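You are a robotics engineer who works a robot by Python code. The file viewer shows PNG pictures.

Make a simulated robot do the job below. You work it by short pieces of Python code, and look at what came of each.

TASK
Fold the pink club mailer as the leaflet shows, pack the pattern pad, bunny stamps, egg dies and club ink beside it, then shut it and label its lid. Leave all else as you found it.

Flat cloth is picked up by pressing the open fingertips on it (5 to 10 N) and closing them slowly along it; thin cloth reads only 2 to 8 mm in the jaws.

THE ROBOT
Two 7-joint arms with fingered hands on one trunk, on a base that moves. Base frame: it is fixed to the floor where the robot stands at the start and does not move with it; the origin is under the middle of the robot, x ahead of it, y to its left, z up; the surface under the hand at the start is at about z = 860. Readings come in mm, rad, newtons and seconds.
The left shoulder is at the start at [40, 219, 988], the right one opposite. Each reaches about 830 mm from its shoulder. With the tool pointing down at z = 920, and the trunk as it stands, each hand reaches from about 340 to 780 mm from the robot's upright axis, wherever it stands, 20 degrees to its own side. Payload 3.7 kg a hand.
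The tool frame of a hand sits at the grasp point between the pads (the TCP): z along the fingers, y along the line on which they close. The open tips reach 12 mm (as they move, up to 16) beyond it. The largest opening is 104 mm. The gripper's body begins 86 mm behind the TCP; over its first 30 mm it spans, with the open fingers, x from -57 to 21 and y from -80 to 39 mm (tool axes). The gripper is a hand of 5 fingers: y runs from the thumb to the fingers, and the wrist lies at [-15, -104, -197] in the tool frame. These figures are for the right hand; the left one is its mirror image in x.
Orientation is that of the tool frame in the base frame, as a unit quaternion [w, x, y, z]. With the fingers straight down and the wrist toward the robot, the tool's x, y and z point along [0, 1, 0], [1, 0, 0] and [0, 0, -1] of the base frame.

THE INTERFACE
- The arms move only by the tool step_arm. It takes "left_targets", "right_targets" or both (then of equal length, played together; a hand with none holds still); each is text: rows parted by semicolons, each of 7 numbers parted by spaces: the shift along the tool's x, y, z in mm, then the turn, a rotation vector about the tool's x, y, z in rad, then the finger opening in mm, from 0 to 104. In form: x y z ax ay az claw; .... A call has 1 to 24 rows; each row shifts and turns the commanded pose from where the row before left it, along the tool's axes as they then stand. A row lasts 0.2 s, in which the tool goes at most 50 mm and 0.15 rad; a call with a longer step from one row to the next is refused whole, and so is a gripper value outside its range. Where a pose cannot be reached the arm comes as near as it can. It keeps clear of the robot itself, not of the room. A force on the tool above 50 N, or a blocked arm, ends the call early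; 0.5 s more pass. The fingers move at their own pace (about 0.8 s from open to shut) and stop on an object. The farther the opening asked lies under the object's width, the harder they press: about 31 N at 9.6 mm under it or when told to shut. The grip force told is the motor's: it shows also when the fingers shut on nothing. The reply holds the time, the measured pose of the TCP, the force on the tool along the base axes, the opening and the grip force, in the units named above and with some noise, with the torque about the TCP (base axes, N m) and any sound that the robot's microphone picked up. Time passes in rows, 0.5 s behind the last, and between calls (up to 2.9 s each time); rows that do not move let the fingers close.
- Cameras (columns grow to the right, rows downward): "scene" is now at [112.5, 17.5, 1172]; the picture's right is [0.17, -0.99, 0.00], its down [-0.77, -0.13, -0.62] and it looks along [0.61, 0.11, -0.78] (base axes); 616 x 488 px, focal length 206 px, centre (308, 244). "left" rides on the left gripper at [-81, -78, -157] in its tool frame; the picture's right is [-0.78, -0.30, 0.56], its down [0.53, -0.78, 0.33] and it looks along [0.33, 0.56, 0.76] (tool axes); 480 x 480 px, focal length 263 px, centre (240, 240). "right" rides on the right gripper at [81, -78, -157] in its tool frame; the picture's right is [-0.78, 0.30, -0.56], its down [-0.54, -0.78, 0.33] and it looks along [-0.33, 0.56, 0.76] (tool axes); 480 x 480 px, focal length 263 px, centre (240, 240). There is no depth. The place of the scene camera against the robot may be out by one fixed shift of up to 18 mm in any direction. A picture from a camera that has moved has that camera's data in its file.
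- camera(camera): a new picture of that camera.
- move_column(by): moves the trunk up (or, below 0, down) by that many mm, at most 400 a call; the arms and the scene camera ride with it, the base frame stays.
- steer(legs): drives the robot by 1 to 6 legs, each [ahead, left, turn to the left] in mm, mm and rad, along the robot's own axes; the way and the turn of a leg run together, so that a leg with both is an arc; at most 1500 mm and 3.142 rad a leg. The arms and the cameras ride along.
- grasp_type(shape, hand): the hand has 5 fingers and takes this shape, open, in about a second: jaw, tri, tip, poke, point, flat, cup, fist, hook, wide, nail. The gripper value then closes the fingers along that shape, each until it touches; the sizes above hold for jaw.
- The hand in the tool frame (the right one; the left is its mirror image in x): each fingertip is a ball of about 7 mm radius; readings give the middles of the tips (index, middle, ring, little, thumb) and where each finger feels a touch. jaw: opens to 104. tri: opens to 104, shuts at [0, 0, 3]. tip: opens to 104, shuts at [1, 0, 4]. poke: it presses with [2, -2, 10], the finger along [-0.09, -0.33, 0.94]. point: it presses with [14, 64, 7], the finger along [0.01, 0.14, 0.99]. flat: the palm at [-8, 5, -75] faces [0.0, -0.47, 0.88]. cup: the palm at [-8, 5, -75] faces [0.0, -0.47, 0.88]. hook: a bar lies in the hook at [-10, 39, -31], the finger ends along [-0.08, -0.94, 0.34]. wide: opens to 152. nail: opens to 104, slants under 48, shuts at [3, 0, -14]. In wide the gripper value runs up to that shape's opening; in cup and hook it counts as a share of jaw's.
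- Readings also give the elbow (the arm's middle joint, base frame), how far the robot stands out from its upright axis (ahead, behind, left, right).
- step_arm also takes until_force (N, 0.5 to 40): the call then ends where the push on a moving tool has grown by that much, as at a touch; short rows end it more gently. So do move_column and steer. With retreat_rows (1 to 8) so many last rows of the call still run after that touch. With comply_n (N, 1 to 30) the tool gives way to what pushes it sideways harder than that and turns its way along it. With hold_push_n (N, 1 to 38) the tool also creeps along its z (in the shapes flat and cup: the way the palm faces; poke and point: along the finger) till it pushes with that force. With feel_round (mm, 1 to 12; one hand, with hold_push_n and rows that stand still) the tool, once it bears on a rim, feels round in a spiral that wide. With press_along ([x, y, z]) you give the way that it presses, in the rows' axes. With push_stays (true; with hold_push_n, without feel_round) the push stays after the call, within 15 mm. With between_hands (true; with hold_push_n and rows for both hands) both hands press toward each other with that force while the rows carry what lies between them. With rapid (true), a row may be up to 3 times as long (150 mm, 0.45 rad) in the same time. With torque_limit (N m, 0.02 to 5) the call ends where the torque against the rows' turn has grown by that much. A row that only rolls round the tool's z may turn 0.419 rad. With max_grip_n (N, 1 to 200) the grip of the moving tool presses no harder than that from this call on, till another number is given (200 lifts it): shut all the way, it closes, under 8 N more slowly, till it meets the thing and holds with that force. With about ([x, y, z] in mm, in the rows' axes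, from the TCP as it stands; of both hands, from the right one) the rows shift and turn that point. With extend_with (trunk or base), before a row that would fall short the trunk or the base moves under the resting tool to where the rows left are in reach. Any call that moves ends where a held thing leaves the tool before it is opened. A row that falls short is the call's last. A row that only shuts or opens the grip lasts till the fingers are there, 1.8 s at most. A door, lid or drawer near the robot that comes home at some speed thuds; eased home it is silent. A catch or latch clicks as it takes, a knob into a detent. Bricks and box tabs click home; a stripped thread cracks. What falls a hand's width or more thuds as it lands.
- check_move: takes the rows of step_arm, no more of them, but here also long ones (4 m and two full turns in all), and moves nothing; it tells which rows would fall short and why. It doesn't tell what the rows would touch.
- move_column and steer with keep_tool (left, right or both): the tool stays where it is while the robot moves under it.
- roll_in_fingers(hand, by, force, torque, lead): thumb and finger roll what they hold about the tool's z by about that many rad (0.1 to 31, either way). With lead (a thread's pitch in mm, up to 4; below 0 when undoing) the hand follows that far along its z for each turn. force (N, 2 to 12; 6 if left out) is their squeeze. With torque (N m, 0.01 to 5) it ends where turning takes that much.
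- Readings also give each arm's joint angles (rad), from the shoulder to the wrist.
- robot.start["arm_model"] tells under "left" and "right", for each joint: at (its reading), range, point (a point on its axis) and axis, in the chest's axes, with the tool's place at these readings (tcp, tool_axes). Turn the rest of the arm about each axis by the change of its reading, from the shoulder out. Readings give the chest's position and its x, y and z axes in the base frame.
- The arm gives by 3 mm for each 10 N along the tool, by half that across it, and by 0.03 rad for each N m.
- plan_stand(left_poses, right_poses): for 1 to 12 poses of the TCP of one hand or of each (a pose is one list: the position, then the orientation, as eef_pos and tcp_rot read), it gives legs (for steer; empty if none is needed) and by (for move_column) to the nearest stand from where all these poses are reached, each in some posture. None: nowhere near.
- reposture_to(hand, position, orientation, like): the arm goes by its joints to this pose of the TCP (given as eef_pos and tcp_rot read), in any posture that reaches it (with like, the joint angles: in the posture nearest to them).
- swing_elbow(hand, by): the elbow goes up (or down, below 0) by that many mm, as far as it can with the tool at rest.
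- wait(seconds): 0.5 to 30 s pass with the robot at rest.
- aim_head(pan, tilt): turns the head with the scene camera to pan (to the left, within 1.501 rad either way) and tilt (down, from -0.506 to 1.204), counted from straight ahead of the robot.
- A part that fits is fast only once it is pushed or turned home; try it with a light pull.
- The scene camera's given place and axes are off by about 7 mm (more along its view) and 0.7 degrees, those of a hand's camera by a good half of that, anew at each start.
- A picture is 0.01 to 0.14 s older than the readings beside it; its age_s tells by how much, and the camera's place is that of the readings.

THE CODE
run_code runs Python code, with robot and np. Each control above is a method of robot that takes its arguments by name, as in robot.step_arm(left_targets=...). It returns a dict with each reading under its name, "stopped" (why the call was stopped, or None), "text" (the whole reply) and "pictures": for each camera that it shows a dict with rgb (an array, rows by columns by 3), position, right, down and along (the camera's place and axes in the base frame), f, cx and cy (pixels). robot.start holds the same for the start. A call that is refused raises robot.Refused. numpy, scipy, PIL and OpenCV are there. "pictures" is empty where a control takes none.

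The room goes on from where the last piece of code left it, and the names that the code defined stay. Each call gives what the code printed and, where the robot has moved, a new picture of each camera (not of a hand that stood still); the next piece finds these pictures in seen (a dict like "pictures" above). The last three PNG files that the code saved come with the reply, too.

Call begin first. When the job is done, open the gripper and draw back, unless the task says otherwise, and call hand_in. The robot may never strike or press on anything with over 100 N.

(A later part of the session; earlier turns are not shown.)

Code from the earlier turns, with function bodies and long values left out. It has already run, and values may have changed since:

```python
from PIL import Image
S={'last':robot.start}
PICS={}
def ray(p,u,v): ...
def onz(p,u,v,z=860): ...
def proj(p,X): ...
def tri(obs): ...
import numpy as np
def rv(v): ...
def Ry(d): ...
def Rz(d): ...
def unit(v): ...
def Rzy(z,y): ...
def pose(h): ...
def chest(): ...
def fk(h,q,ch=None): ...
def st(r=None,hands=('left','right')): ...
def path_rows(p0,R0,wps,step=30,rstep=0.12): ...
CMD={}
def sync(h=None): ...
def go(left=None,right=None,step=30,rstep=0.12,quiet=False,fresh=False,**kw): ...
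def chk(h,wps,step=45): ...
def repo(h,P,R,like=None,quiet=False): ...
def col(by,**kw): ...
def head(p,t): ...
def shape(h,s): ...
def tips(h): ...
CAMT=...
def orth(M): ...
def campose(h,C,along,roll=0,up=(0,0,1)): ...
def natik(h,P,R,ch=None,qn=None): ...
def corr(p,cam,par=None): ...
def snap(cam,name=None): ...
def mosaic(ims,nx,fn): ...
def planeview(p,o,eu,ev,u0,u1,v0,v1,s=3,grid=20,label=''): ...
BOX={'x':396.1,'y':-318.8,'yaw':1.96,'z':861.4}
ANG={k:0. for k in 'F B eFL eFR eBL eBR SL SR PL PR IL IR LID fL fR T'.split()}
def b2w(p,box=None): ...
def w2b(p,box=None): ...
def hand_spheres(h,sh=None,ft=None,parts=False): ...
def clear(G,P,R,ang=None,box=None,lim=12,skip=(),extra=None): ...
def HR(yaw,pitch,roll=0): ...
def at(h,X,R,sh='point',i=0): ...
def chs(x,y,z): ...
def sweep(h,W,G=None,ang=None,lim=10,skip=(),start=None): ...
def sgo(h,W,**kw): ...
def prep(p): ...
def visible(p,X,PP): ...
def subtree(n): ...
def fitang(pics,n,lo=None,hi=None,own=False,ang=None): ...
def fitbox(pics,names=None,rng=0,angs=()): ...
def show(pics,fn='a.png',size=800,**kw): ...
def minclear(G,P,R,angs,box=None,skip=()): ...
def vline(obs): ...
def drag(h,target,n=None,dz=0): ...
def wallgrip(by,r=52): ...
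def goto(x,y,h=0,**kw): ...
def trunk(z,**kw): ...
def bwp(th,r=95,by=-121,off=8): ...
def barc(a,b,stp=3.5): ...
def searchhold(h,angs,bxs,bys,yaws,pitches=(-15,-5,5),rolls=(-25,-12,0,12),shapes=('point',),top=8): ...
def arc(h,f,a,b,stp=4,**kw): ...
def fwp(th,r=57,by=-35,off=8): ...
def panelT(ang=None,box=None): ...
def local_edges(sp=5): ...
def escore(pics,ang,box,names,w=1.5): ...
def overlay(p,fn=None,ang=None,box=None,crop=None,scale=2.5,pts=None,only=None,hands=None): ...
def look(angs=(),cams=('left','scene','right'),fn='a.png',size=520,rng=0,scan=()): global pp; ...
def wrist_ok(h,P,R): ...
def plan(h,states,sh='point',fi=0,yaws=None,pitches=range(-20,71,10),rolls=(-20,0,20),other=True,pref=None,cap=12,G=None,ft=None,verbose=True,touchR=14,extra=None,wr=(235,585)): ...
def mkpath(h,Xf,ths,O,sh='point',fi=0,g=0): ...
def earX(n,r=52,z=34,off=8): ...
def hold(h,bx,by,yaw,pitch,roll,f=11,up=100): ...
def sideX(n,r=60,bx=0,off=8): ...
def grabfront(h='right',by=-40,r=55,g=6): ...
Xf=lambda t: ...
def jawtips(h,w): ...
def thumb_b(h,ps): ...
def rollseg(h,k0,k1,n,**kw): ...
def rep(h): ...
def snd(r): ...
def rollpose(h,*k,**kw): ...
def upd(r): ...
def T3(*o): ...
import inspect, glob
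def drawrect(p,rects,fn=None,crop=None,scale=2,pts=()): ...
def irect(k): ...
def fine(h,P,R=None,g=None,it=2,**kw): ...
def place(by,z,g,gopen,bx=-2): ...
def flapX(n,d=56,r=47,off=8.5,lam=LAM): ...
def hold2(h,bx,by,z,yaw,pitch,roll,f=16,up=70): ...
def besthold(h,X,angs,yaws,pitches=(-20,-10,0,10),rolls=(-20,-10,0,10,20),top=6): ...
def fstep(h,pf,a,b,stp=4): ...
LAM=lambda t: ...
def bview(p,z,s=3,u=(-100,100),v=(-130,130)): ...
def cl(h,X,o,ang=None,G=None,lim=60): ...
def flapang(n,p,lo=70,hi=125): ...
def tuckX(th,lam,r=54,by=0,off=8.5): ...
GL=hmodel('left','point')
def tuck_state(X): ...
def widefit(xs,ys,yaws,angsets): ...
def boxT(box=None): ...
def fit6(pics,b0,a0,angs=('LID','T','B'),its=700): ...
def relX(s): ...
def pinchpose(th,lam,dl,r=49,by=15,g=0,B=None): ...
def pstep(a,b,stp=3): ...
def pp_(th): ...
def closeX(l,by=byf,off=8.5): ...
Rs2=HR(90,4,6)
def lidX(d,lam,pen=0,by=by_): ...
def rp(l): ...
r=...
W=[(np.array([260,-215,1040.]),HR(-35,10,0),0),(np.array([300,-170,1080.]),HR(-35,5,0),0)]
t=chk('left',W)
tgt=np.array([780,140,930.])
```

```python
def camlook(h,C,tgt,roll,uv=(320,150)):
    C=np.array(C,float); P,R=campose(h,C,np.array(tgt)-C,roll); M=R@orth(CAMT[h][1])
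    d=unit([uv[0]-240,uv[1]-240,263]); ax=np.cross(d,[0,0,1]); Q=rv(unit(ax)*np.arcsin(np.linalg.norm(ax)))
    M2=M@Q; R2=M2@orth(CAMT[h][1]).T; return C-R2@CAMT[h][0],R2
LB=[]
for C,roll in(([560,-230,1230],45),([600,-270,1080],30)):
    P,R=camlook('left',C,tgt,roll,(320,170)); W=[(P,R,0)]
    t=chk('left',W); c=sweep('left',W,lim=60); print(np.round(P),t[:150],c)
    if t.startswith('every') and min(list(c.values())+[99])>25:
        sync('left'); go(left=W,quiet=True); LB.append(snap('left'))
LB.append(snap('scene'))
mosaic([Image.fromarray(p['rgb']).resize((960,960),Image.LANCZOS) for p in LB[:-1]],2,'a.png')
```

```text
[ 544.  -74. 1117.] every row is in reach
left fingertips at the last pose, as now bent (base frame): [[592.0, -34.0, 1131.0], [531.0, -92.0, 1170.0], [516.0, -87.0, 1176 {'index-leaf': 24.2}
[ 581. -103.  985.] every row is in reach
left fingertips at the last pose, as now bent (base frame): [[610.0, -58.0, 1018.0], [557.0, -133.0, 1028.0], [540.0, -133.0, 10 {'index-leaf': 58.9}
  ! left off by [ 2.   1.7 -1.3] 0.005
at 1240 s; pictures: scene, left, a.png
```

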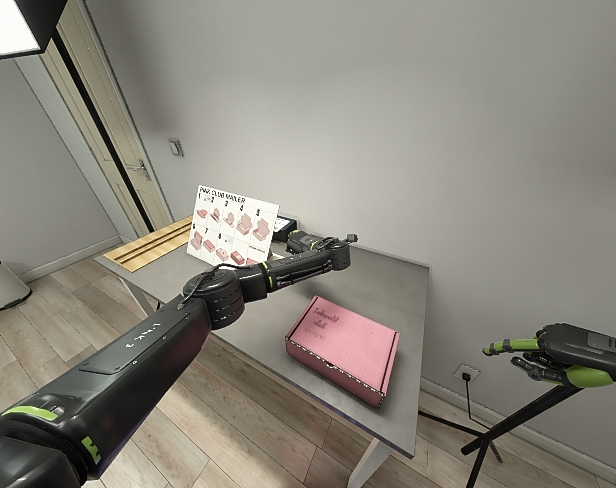

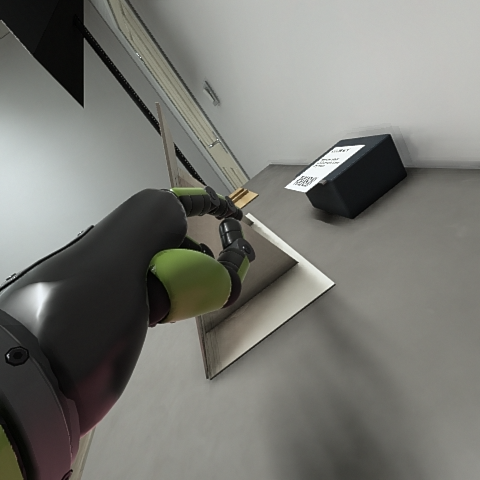

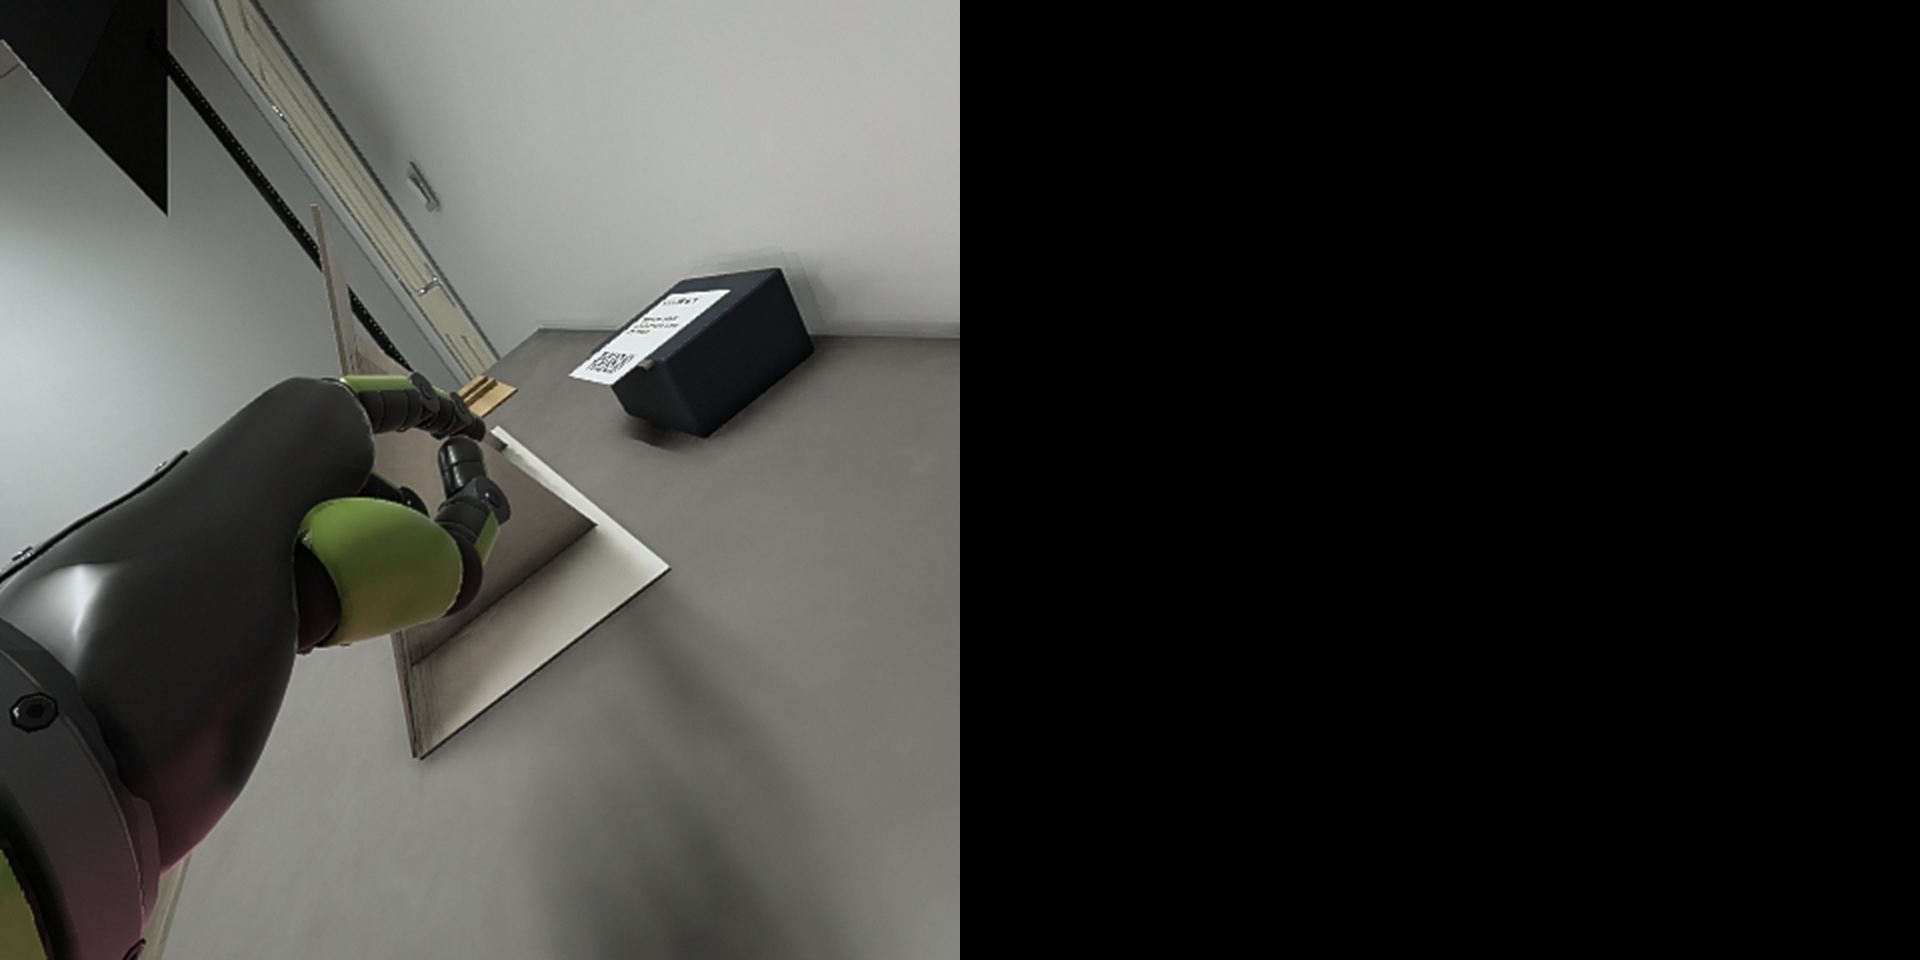

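```python
P0_,R0_=pose('left')
for C,roll in(([610,-230,1290],45),):
    P,R=camlook('left',C,tgt,roll,(330,190)); W=[(P0_+[0,-40,60],R0_,0),(P+[0,-30,0],R,0),(P,R,0)]
    t=chk('left',W); c=sweep('left',W,lim=60); print(np.round(P),t[:150],c)
    if t.startswith('every') and min(list(c.values())+[99])>25:
        sync('left'); go(left=W,quiet=True); LB.append(snap('left'))
PL2=[LB[0],LB[-1],corr(PICS['R0'],'right')]
ims=[]
for p in PL2:
    u,v=proj(p,np.array([790,140,915.])); box=(int(u-70),int(v-70),int(u+70),int(v+70)); print(box)
    ims.append(Image.fromarray(p['rgb']).crop(box).resize((630,630),Image.BICUBIC))
mosaic(ims,3,'a.png')
```

```text
[ 580.  -80. 1172.] every row is in reach
left fingertips at the last pose, as now bent (base frame): [[623.0, -38.0, 1185.0], [568.0, -99.0, 1227.0], [553.0, -95.0, 1233 {'index-leaf': 47.2}
(259, 103, 399, 243)
(268, 118, 408, 258)
(22, 121, 162, 261)
at 1243 s; pictures: scene, left, a.png
```

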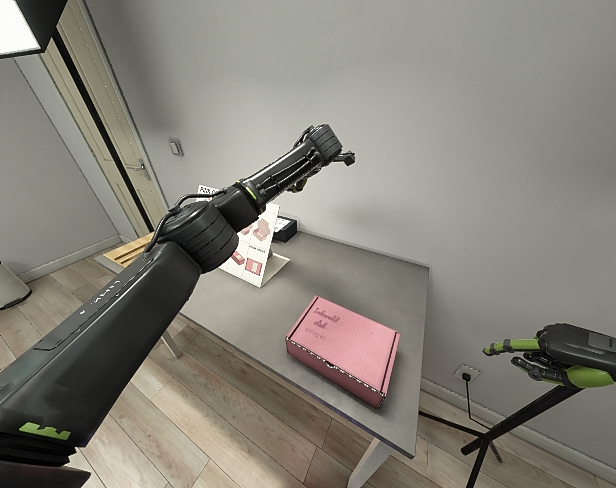

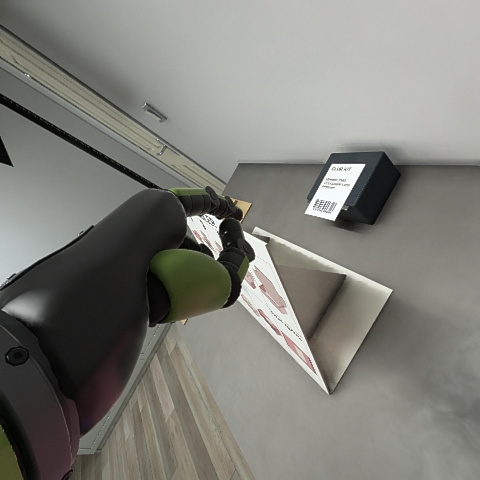

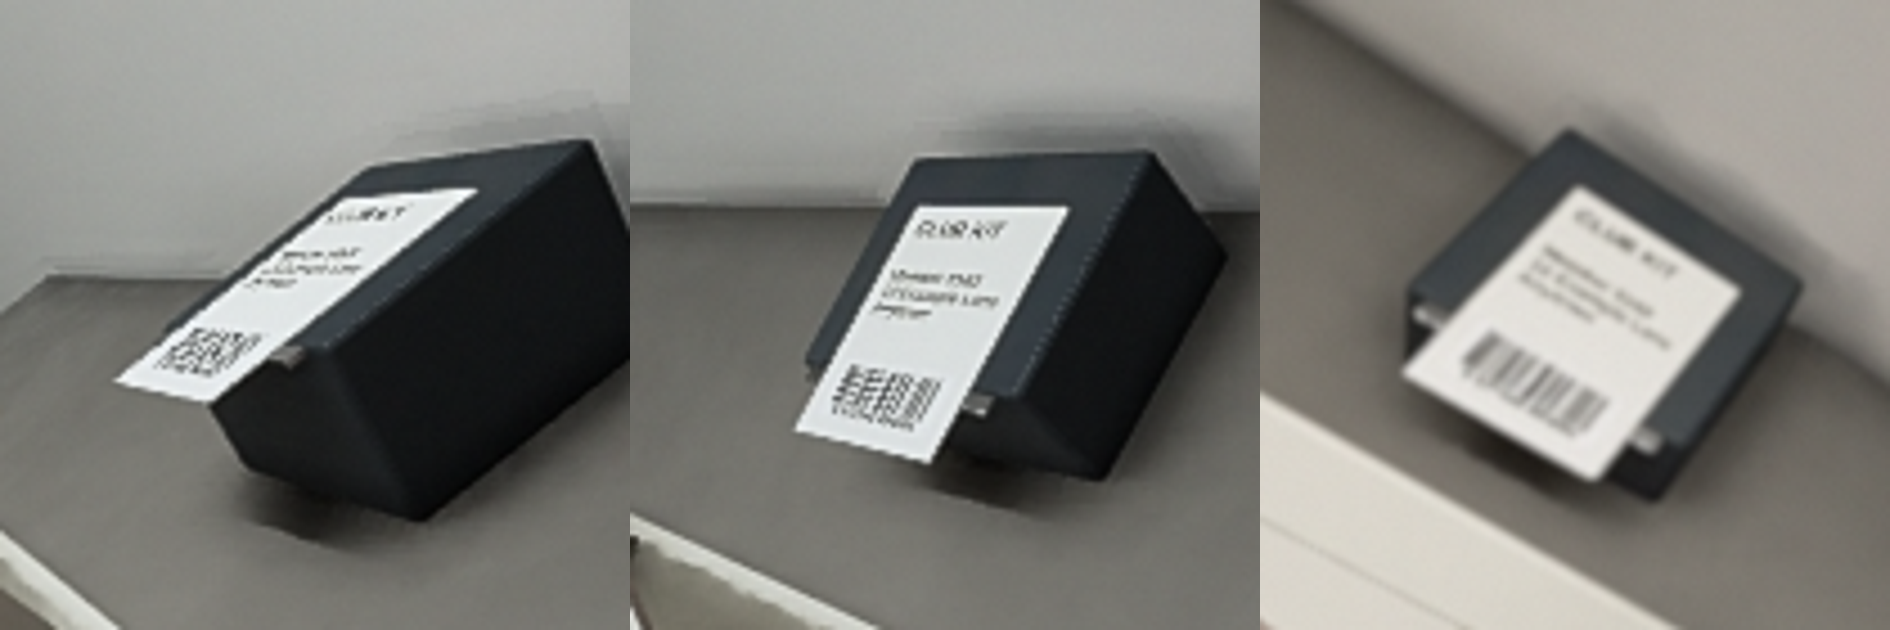

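```python
boxes=[(259,103),(268,118),(22,121)]
def T3_(*uv):
    obs=[(PL2[i],boxes[i][0]+(u-630*i)/4.5,boxes[i][1]+v/4.5) for i,(u,v) in enumerate(uv) if u is not None]
    return tri(obs)
pts={'nearL':((113,380),(794,430),(1402,374)),'nearR':((214,402),(931,464),(1596,484)),'farL':((338,194),(919,206),(1577,185)),'farR':((480,187),(1070,206),(1742,290)),
'blk_farR':((588,139),(1151,150),(1803,283)),'blk_farL':((368,166),(917,157),(1566,127)),'blk_nearR':((329,346),(1024,393),(1683,441)),'blk_nearRbot':((424,521),(1104,480),(1658,500))}
LP={}
for k,v in pts.items():
    r_=T3_(*v); print(k,r_); LP[k]=np.array(r_[0] if isinstance(r_,tuple) else r_)
p=LB[0]
print('foot back R',onz(p,335,284.5,861),'front R',onz(p,210,379,861),'strut end',onz(p,298,262,863),'foot back L',onz(p,248,213.5,861))
p=LB[-1]; print('foot back R',onz(p,392,290,861),'front',onz(p,331,393,861),'strut',onz(p,346,275,863))
```

```text
nearL (array([718.458, 167.941, 935.229]), [array([-0.5,  0.6]), array([ 0.1, -0.3]), array([ 0.4, -0.3])])
nearR (array([720.239,  90.215, 933.778]), [array([-1.3,  1.1]), array([ 0.6, -0.4]), array([ 0.5, -0.6])])
farL (array([832.729, 169.745, 936.923]), [array([-0.1,  0.8]), array([-0.5, -0.6]), array([0.5, 0.2])])
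farR (array([835.325,  92.998, 934.84 ]), [array([-0.5,  0.2]), array([ 0.5, -0.3]), array([-0.1,  0. ])])
blk_farR (array([860.851,  73.996, 932.408]), [array([-0.7,  0.6]), array([0.3, 0.2]), array([ 0.4, -0.4])])
blk_farL (array([859.784, 190.794, 932.201]), [array([-0.4,  0.7]), array([-0.1,  0.2]), array([ 0.7, -0.5])])
blk_nearR (array([757.107,  73.364, 930.494]), [array([0.2, 0.8]), array([-0.7, -0.5]), array([0.4, 0.2])])
blk_nearRbot (array([755.999,  72.209, 860.697]), [array([-0.5,  0.2]), array([ 0.5, -0.7]), array([-0.2,  0.3])])
foot back R [658.712 -16.053 861.   ] front R [470.049 -11.008 861.   ] strut end [650.335  68.383 863.   ] foot back L [664.888 408.004 861.   ]
foot back R [657.834 -13.98  861.   ] front [469.189 -10.9   861.   ] strut [648.369  68.366 863.   ]
at 1243 s; pictures: none, as the robot has not moved
```

```python
W=[(np.array([520,-170,1170.]),pose('left')[1],0),(np.array([390,-190,1150.]),HR(-10,5,0),0)]
t=chk('left',W); print(t[:80],sweep('left',W,lim=60))
if t.startswith('every'): go(left=W,quiet=True)
FS={}
for sh in('tip','tri'):
    shape('right',sh); sync('right')
    for w in(30,0):
        r=go(right=[(*CMD['right'],w,5)],quiet=True,max_grip_n=10); FS[sh,w]=np.array(r['right_fingertips']); print(sh,w,r['right_fingertips'])
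go(right=[(*CMD['right'],30,3)],quiet=True)
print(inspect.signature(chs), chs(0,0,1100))
def chs2(x,y,z,hd): return np.array([x,y,z],float),Rz(hd)
def invR(yaw,tilt): return Rz(yaw)@Ry(tilt)@Rzy([1,0,0],[0,0,-1])
def natR(yaw,tilt): return Rz(yaw)@Ry(tilt)@Rzy([1,0,0],[0,0,1])
Xg=np.array([732,103,935.])
for nm,R in(('inv90',invR(90,0)),('inv70',invR(70,0)),('inv55',invR(55,0)),('nat70',natR(70,30))):
    for (x,y,z,hd) in((-10,-150,1150,30),(-10,-100,1150,50),(-10,-250,1150,45)):
        ch=chs2(x,y,z,hd); q=natik('right',Xg-3.5*R[:,2],R,ch,qn=[1.0,0.4,-0.8,1.2,0.0,-1.0,0.0]); pts_=fk('right',q[0],ch)[2]
        print(nm,(x,y,z,hd),np.round(q[0],2),q[1:],'elbow',np.round(pts_[3]),'wrist',np.round(pts_[5]))
```

```text
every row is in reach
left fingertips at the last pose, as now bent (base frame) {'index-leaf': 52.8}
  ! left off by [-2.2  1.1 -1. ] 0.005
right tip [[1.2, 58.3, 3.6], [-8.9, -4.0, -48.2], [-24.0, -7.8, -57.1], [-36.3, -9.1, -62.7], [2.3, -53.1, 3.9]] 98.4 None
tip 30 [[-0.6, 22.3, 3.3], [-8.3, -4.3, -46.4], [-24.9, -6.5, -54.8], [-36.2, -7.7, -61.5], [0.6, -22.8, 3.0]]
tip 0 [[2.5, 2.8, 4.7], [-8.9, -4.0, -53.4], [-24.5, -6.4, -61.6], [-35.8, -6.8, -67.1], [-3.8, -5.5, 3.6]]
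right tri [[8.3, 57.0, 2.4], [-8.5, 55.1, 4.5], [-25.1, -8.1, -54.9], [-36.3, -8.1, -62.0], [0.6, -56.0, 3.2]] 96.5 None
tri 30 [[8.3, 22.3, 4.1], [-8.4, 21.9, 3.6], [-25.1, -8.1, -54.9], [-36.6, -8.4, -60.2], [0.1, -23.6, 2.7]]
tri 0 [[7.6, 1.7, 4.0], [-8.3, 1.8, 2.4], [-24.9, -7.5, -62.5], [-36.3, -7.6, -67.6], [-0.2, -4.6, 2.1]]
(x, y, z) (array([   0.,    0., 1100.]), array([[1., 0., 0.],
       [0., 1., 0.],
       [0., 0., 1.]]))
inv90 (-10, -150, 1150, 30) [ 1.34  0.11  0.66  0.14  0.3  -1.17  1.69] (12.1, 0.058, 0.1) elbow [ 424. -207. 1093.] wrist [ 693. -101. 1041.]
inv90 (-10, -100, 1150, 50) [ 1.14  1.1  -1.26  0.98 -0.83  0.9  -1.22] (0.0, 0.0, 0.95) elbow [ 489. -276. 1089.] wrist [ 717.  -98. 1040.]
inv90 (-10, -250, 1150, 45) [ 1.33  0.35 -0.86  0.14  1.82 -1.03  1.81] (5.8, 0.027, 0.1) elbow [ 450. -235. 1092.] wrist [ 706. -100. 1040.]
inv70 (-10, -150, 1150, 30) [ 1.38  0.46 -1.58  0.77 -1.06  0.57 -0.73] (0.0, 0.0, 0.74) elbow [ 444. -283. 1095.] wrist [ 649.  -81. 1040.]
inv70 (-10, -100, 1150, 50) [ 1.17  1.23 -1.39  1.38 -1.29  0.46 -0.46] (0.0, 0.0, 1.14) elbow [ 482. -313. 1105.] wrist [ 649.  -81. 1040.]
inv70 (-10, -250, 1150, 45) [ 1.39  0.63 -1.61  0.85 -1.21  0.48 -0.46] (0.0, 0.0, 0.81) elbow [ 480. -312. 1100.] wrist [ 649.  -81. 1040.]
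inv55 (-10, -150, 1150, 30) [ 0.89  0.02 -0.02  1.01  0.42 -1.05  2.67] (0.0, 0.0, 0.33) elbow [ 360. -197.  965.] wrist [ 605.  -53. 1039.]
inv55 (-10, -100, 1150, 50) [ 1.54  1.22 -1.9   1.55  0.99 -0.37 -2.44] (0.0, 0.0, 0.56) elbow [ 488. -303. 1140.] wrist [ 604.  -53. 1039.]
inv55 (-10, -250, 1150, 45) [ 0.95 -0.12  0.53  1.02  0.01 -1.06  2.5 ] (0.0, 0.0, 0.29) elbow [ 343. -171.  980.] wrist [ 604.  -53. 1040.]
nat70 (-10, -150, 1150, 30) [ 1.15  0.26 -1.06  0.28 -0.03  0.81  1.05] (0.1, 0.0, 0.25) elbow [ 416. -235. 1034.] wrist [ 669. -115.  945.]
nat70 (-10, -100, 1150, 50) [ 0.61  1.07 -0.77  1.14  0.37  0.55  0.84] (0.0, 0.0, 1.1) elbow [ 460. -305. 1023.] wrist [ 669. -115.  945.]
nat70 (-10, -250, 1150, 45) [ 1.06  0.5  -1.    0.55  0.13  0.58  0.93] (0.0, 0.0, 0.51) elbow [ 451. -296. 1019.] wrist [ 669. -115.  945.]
at 1260 s; pictures: scene, right, left
```

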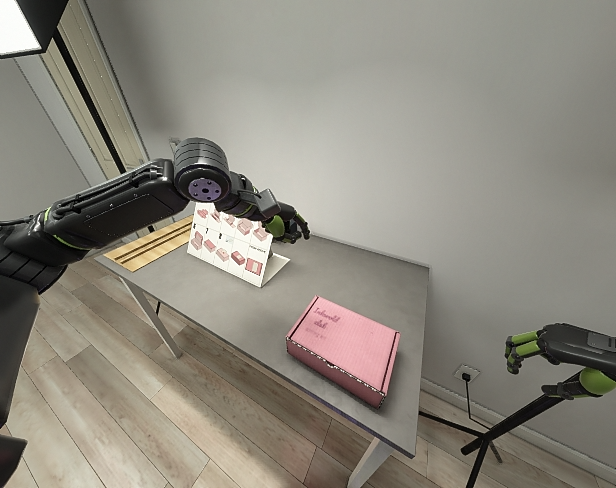

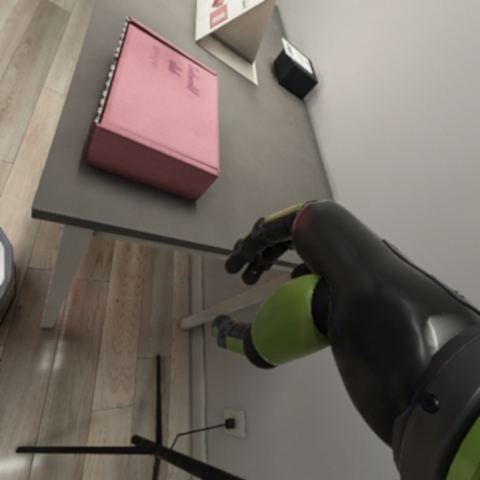

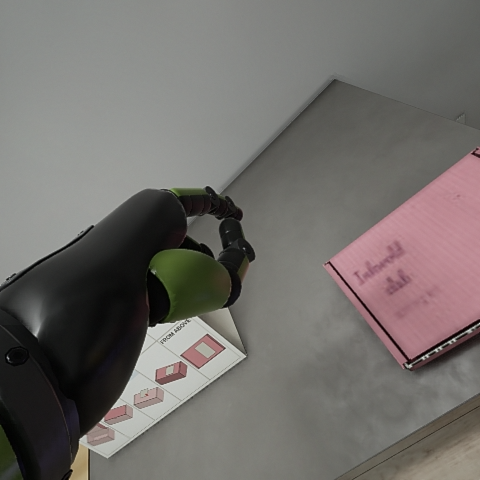

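```python
print('bar',T3_((288,357),(978,405),(1650,440))[0])
def ony(p,u,v,y):
    o=p['position']; d=ray(p,u,v); d=d[1] if isinstance(d,tuple) else d; return o+d*(y-o[1])/d[1]
print(ony(LB[0],298,262,68.4),ony(LB[0],262,237,68.4),ony(LB[-1],346,275,68.4),ony(LB[-1],290,268,68.4))
def boxpolys(nm,x0,x1,y0,y1,z0,z1):
    return {nm+'_f':np.array([[x0,y0,z0],[x0,y1,z0],[x0,y1,z1],[x0,y0,z1]],float),nm+'_r':np.array([[x0,y0,z0],[x1,y0,z0],[x1,y0,z1],[x0,y0,z1]],float),nm+'_t':np.array([[x0,y0,z1],[x1,y0,z1],[x1,y1,z1],[x0,y1,z1]],float)}
EX={**boxpolys('blk',757,861,73,191,860,932),**boxpolys('bar',750,757,80,182,926,933),
 'foot':np.array([[469,-12,864],[659,-15,864],[665,408,864],[475,405,864.]]),'strut':np.array([[475,68,864],[650,68,864],[570,68,1035.]]),'wedge':np.array([[650,68,864],[654,325,864],[574,325,1035],[570,68,1035.]]),
 'wall':np.array([[905,-700,860],[890,700,860],[890,700,1500],[905,-700,1500.]])}
GT30=hand_spheres('right','tri',FS['tri',30]); FT0=FS['tri',30].copy(); FT0[[0,1],1]=7; FT0[4,1]=-8; GT0=hand_spheres('right','tri',FT0)
Xg=np.array([731.3,104,934.3])
for yaw in(68,75,82):
    R=invR(yaw,0); P=Xg-3.5*R[:,2]
    print(yaw,clear(GT30,P,R,lim=35,extra=EX)); print('   back',clear(GT30,P-70*R[:,2],R,lim=35,extra=EX))
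```

```text
bar [748.057  84.796 933.002]
[650.337  68.4   862.989] [629.152  68.4   931.158] [648.373  68.4   862.951] [608.401  68.4   994.27 ]
68 {'index-table': 28.0, 'index-blk_f': 9.3, 'index-blk_r': 17.8, 'index-blk_t': 18.3, 'index-bar_f': 9.2, 'index-bar_r': 18.8, 'index-bar_t': 15.1, 'middle-table': 24.4, 'middle-blk_f': 25.0, 'middle-blk_r': 34.9, 'middle-blk_t': 30.3, 'middle-bar_f': 21.2, 'middle-bar_r': 31.8, 'middle-bar_t': 25.0, 'little-strut': 27.7, 'little-wedge': 27.7, 'thumb-blk_f': 27.1, 'thumb-blk_t': 27.1, 'thumb-bar_f': 21.8, 'thumb-bar_r': 28.0, 'thumb-bar_t': 21.8, 'palm-strut': 30.2, 'palm-wedge': 30.2}
   back {'index-table': 28.0, 'middle-table': 24.4, 'middle-foot': 27.2}
75 {'index-table': 28.0, 'index-blk_f': 9.0, 'index-blk_r': 15.2, 'index-blk_t': 18.1, 'index-bar_f': 9.0, 'index-bar_r': 19.0, 'index-bar_t': 15.0, 'middle-table': 24.4, 'middle-blk_f': 25.3, 'middle-blk_r': 32.3, 'middle-blk_t': 30.6, 'middle-bar_f': 21.5, 'middle-bar_r': 31.4, 'middle-bar_t': 25.3, 'thumb-blk_f': 27.1, 'thumb-blk_r': 33.9, 'thumb-blk_t': 27.1, 'thumb-bar_f': 21.7, 'thumb-bar_r': 26.9, 'thumb-bar_t': 21.7}
   back {'index-table': 28.0, 'middle-table': 24.4}
82 {'index-table': 28.0, 'index-blk_f': 8.9, 'index-blk_r': 11.9, 'index-blk_t': 18.0, 'index-bar_f': 8.9, 'index-bar_r': 18.6, 'index-bar_t': 14.9, 'middle-table': 24.4, 'middle-blk_f': 25.5, 'middle-blk_r': 29.1, 'middle-blk_t': 30.7, 'middle-bar_f': 21.7, 'middle-bar_r': 30.8, 'middle-bar_t': 25.5, 'thumb-blk_f': 27.0, 'thumb-blk_r': 31.6, 'thumb-blk_t': 27.0, 'thumb-bar_f': 21.6, 'thumb-bar_r': 25.8, 'thumb-bar_t': 21.6}
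   back {'index-table': 28.0, 'middle-table': 24.4}
at 1260 s; pictures: none, as the robot has not moved
```

```python
ims=[planeview(p,np.array([0,0,934.]),np.array([0,-1,0.]),np.array([1,0,0.]),-205,-55,700,800,s=5,grid=10) for p in PL2]
ims.append(planeview(LB[0],np.array([0,82,0.]),np.array([1,0,0.]),np.array([0,0,-1.]),680,830,-960,-860,s=5,grid=10))
mosaic(ims,2,'a.png')
```

```text
at 1260 s; pictures: a.png
```

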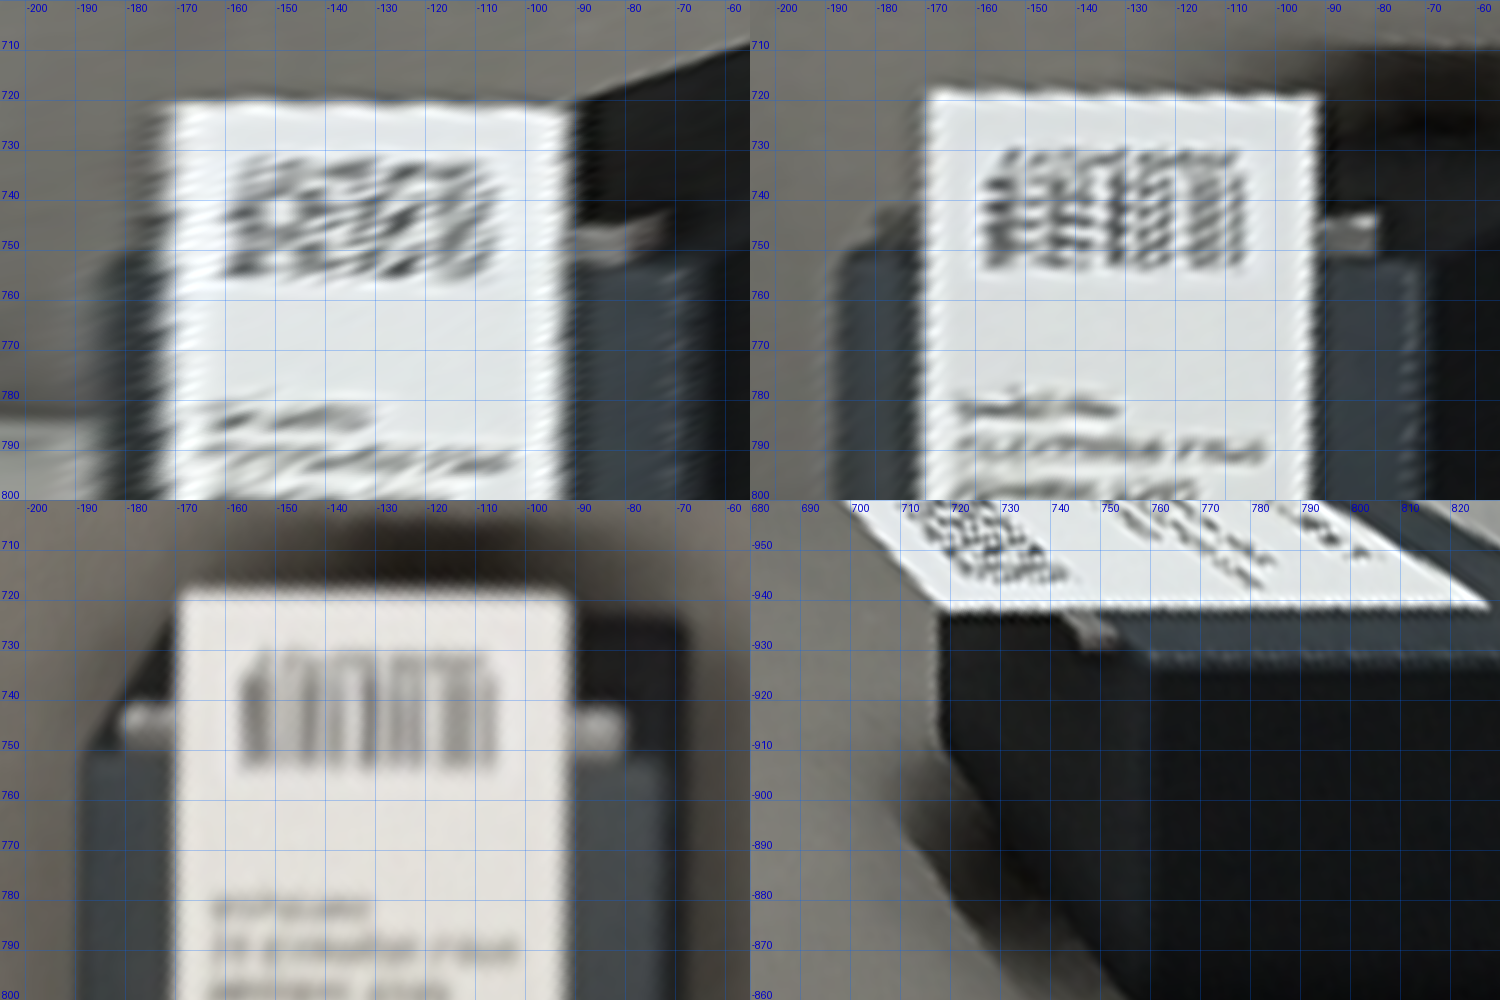

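```python
EX.update({**boxpolys('blk',752,861,73,191,860,932),**boxpolys('bar',743,752,80,182,930,934)})
goto(-330,-400,0.25); col(-50)
c_,C_=chest(); print(c_)
chP=chs2(-10,-100,c_[2],50); Rg=invR(66,0); Ppre=np.array([630,-130,1070.])
qn_=[1.1,1.2,-1.4,1.6,-1.3,0.45,-0.45]
q=natik('right',Ppre,Rg,chP,qn=qn_); print(np.round(q[0],2),q[1:],np.round(fk('right',q[0],chP)[2][3]))
Pn,Rn,pts_=fk('right',q[0]); print(np.round(Pn),np.round(pts_[3]),np.round(pose('right')[0]),np.round(pose('left')[0]))
try:
    repo('right',Pn,Rn,q[0])
except robot.Refused as e: print('refused',e)
```

```text
base [-323.5, -403.7, 0.251] None
chest [-325.1, -402.9, 1157.2] None
[-325.1 -402.9 1157.2]
[ 1.38  2.08 -1.41  2.   -1.04  0.68 -0.58] (0.0, 0.0, 0.49) [ 317. -499. 1186.]
[ 179. -799. 1069.] [-290. -918. 1186.] [ 138. -612.  977.] [ 104. -130. 1101.]
t 1268.1 stopped: None
  right [178.5, -799.9, 1069.2] z [ 0.86  0.51 -0.  ] y [-0.  0. -1.] F [0.3, -0.4, 0.4] w 29.9 g 0.0 tri
     q [1.325, 2.086, -1.379, 1.988, -0.986, 0.672, -0.62] elb [-290.1, -917.0, 1195.7]
at 1268 s; pictures: scene, right, left
```

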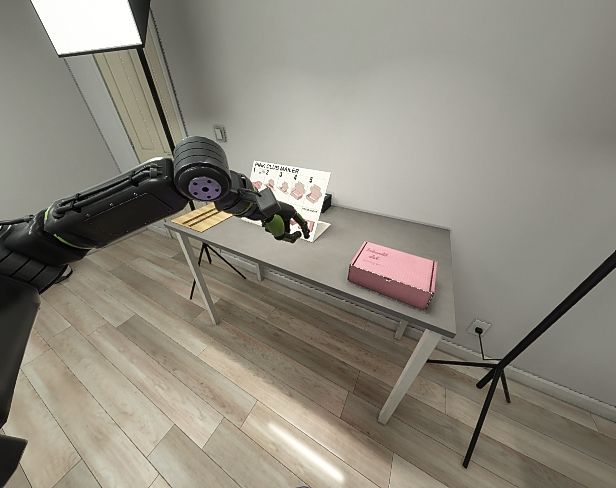

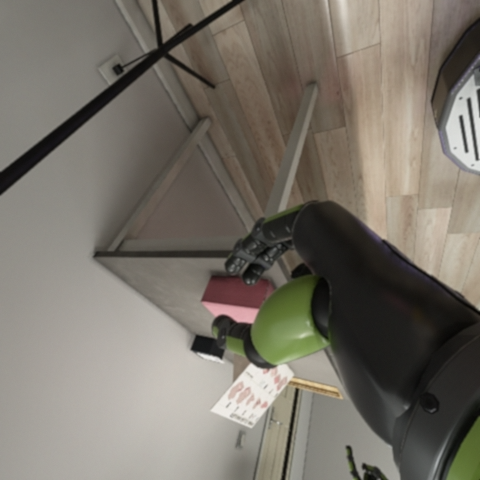

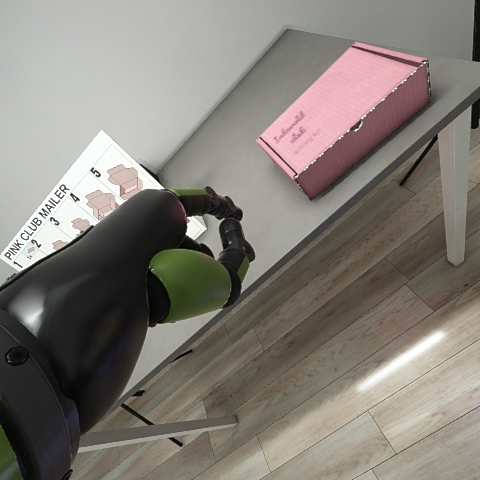

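```python
goto(-323,-135,np.radians(50)); print(np.round(pose('right')[0]),np.round(pose('left')[0]))
goto(-100,-115,np.radians(50)); print(np.round(pose('right')[0]))
goto(-15,-105,np.radians(50)); print(np.round(pose('right')[0]))
head(-0.65,0.6)
st()
Xg=np.array([728.6,104,934.3]); Pg=Xg-3.5*Rg[:,2]
W=[(Pg-110*Rg[:,2]+[0,0,60],Rg,30),(Pg-75*Rg[:,2],Rg,30),(Pg,Rg,30)]
print(chk('right',W))
def sweepx(h,W,G,lim=40,extra=None,start=None):
    out={}
    for P,R,g in path_rows(*(start or pose(h)),[w[:3] for w in W],15,0.1):
        for k,v in clear(G,P,R,lim=lim,extra=extra).items(): out[k]=min(v,out.get(k,99))
    return out
print(sweepx('right',W[:2],GT30,45,EX))
```

```text
base [-407.2, -154.4, 0.871] None
[ 235. -184. 1071.] [-216.  318. 1100.]
base [-97.3, -113.5, 0.871] None
[ 546. -145. 1068.]
base [-12.8, -103.5, 0.868] None
[ 628. -134. 1068.]
t 1276.4 stopped: None
  left [177.9, 365.8, 1100.2] z [ 0.08  0.04 -1.  ] y [0.9  0.43 0.09] F [-0.6, 0.6, 0.0] w 96.0 g 0.0 point
     q [1.662, 0.92, -1.222, 2.004, 1.342, -1.351, 0.675] elb [-209.6, 380.9, 1181.0]
  right [627.0, -135.8, 1069.7] z [ 0.4   0.91 -0.  ] y [-0. -0. -1.] F [1.0, 0.7, 0.2] w 29.9 g 0.0 tri
     q [1.325, 2.086, -1.379, 1.988, -0.986, 0.672, -0.62] elb [312.8, -500.0, 1194.8]
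every row is in reach
right fingertips at the last pose, as now bent (base frame): [[738.0, 102.0, 912.0], [722.0, 109.0, 912.0], [683.0, 61.0, 941.0], [670.0, 60.0, 943.0], [729.0, 105.0, 957.0]]
{'middle-foot': 23.2, 'index-table': 28.0, 'index-foot': 34.1, 'middle-table': 24.4, 'ring-table': 38.3, 'ring-foot': 35.6, 'little-table': 43.3, 'little-foot': 39.4, 'palm-table': 39.3, 'palm-foot': 40.1}
at 1276 s; pictures: scene, right, left
```

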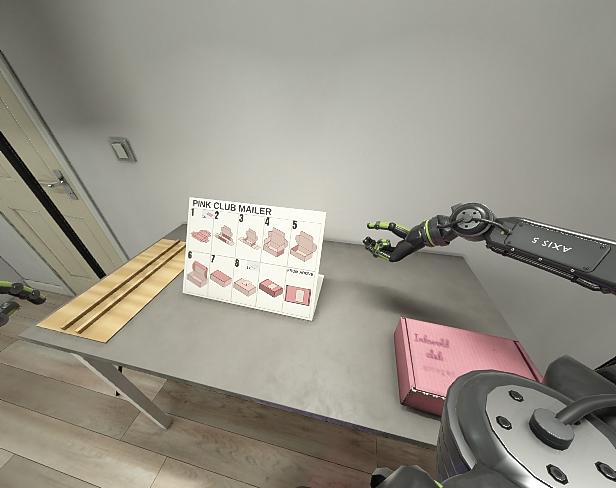

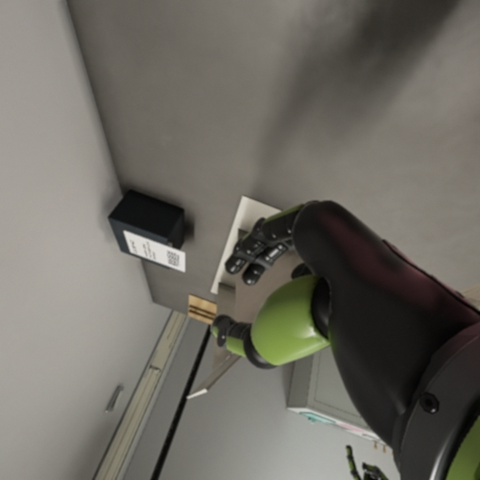

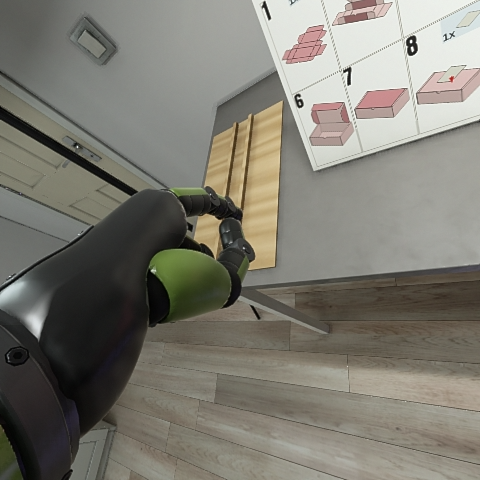

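```python
sync('right'); RP=[snap('right')]
go(right=W[:1],step=20,quiet=True); RP.append(snap('right'))
go(right=[(Pg-60*Rg[:,2]+[0,0,0],Rg,30)],step=15); RP.append(snap('right'))
LAB=np.array([[718.6,168,934.8],[720.2,90.8,934.5],[834.9,93,935.2],[833,170,935.5]])
BAR=np.array([[743,80,934],[752,80,934],[752,182,934],[743,182,934.]])
def crop_on(p,X,hw=70):
    u,v=proj(p,X); return (int(u-hw),int(v-hw),int(u+hw),int(v+hw))
mosaic([drawrect(p,[LAB,BAR],crop=crop_on(p,np.array([755,115,934.]),hw),scale=450/hw,pts=tips('right') if p is RP[-1] else ()) for p,hw in zip(RP[1:],(90,110))],2,'a.png')
```

```text
t 1280.5 stopped: None
  right [703.5, 47.2, 933.6] z [ 0.41  0.91 -0.  ] y [-0. -0. -1.] F [0.3, 1.0, -0.5] w 29.9 g 0.0 tri
     q [1.031, 1.405, -1.326, 1.607, -1.499, 0.368, -0.206] elb [456.5, -365.5, 1124.6]
  * right joints allow a turn about the tool's z of [5.061, 0.0]
at 1281 s; pictures: scene, right, a.png
```

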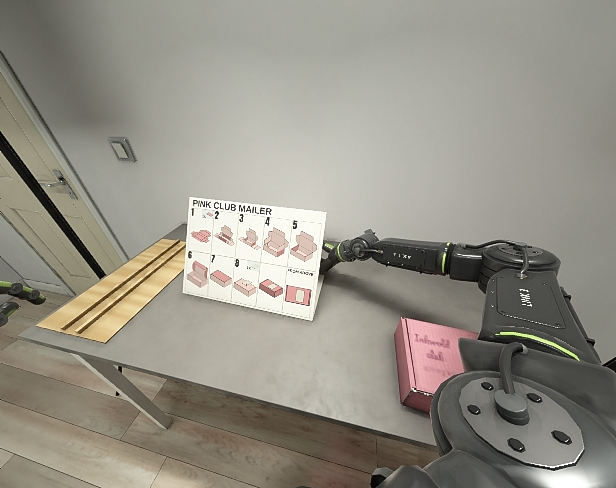

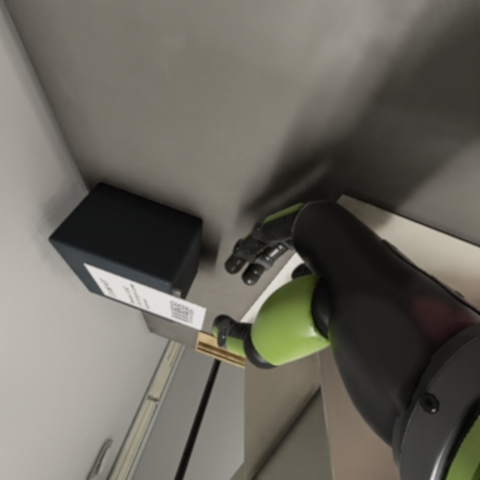

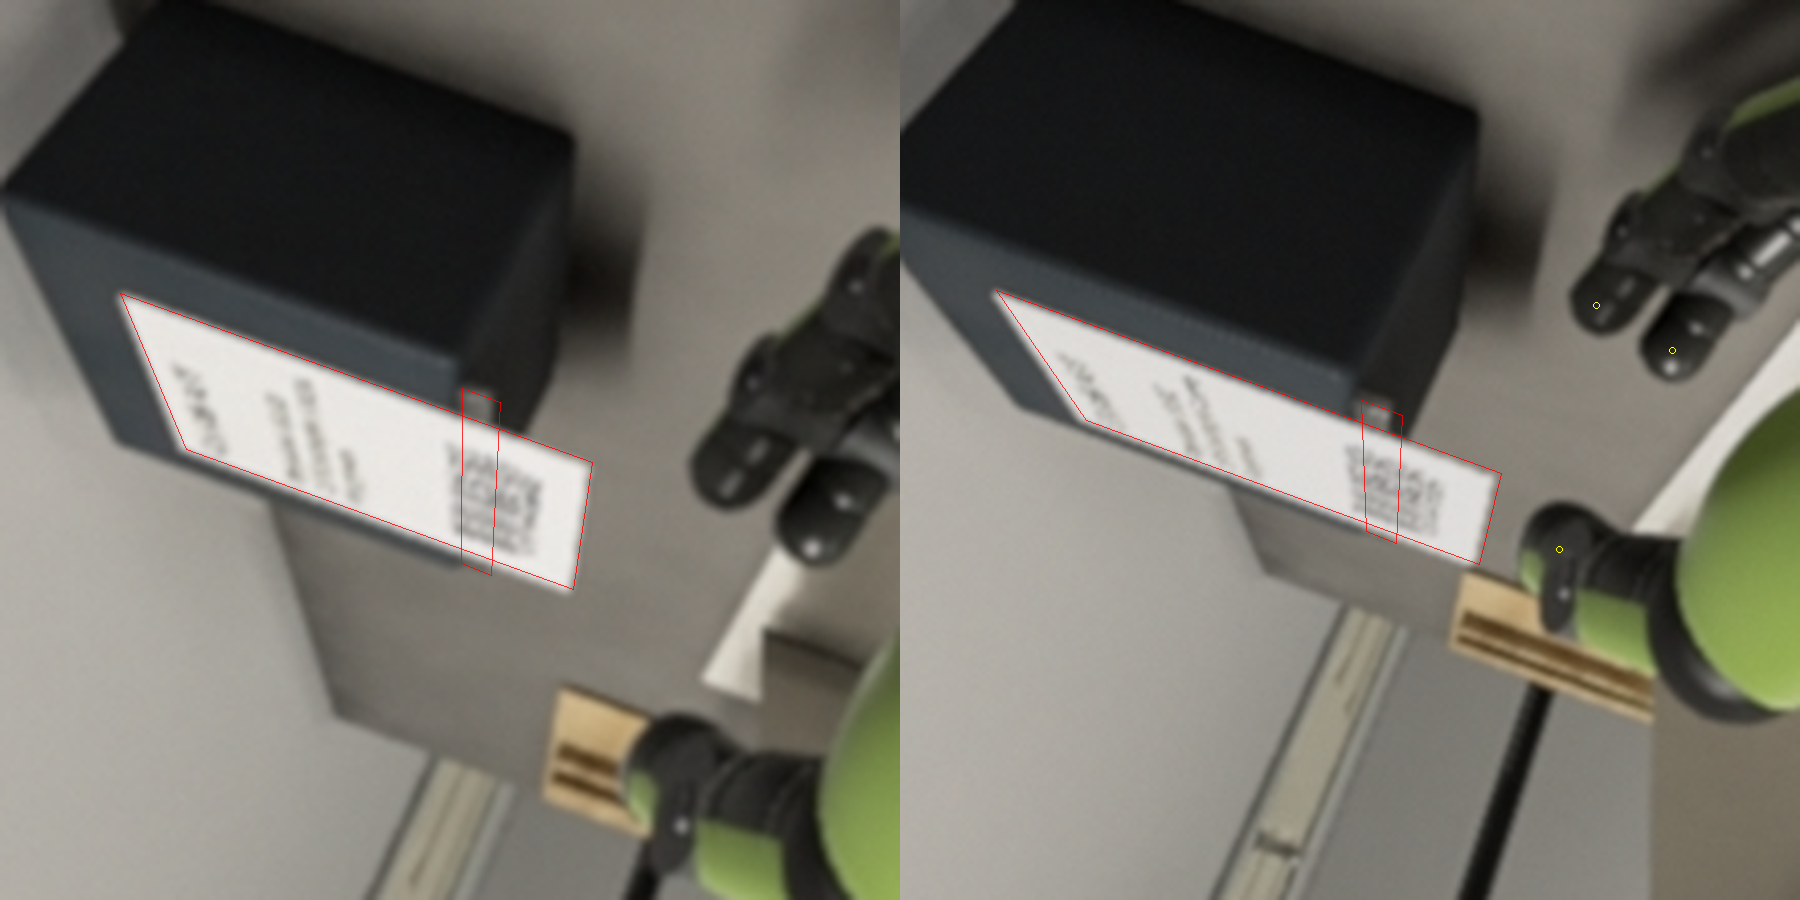

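```python
Xg=np.array([729.7,105.5,934.5]); Pg=Xg-3.3*Rg[:,2]
off=CMD['right'][0]-pose('right')[0]
r=go(right=[(Pg-25*Rg[:,2]+off,Rg,24,4),(Pg+off,Rg,24,8)],until_force=2.5,quiet=True); print(r['stopped'])
fine('right',Pg); print(np.round(tips('right')[[0,1,4]],1),S['last'].get('right_touch'))
p=snap('right'); RP.append(p)
drawrect(p,[LAB,BAR],'a.png',crop=crop_on(p,np.array([745,110,934.]),100),scale=5,pts=tips('right'))
```

```text
None
  ! right off by [ 0.9 -1.1 -2.1] 0.002
right at [729.  102.9 935.3]
[[739.7 102.6 915.6]
 [721.9 110.9 916.5]
 [730.2 105.3 954.6]] None
at 1285 s; pictures: scene, right, a.png
```

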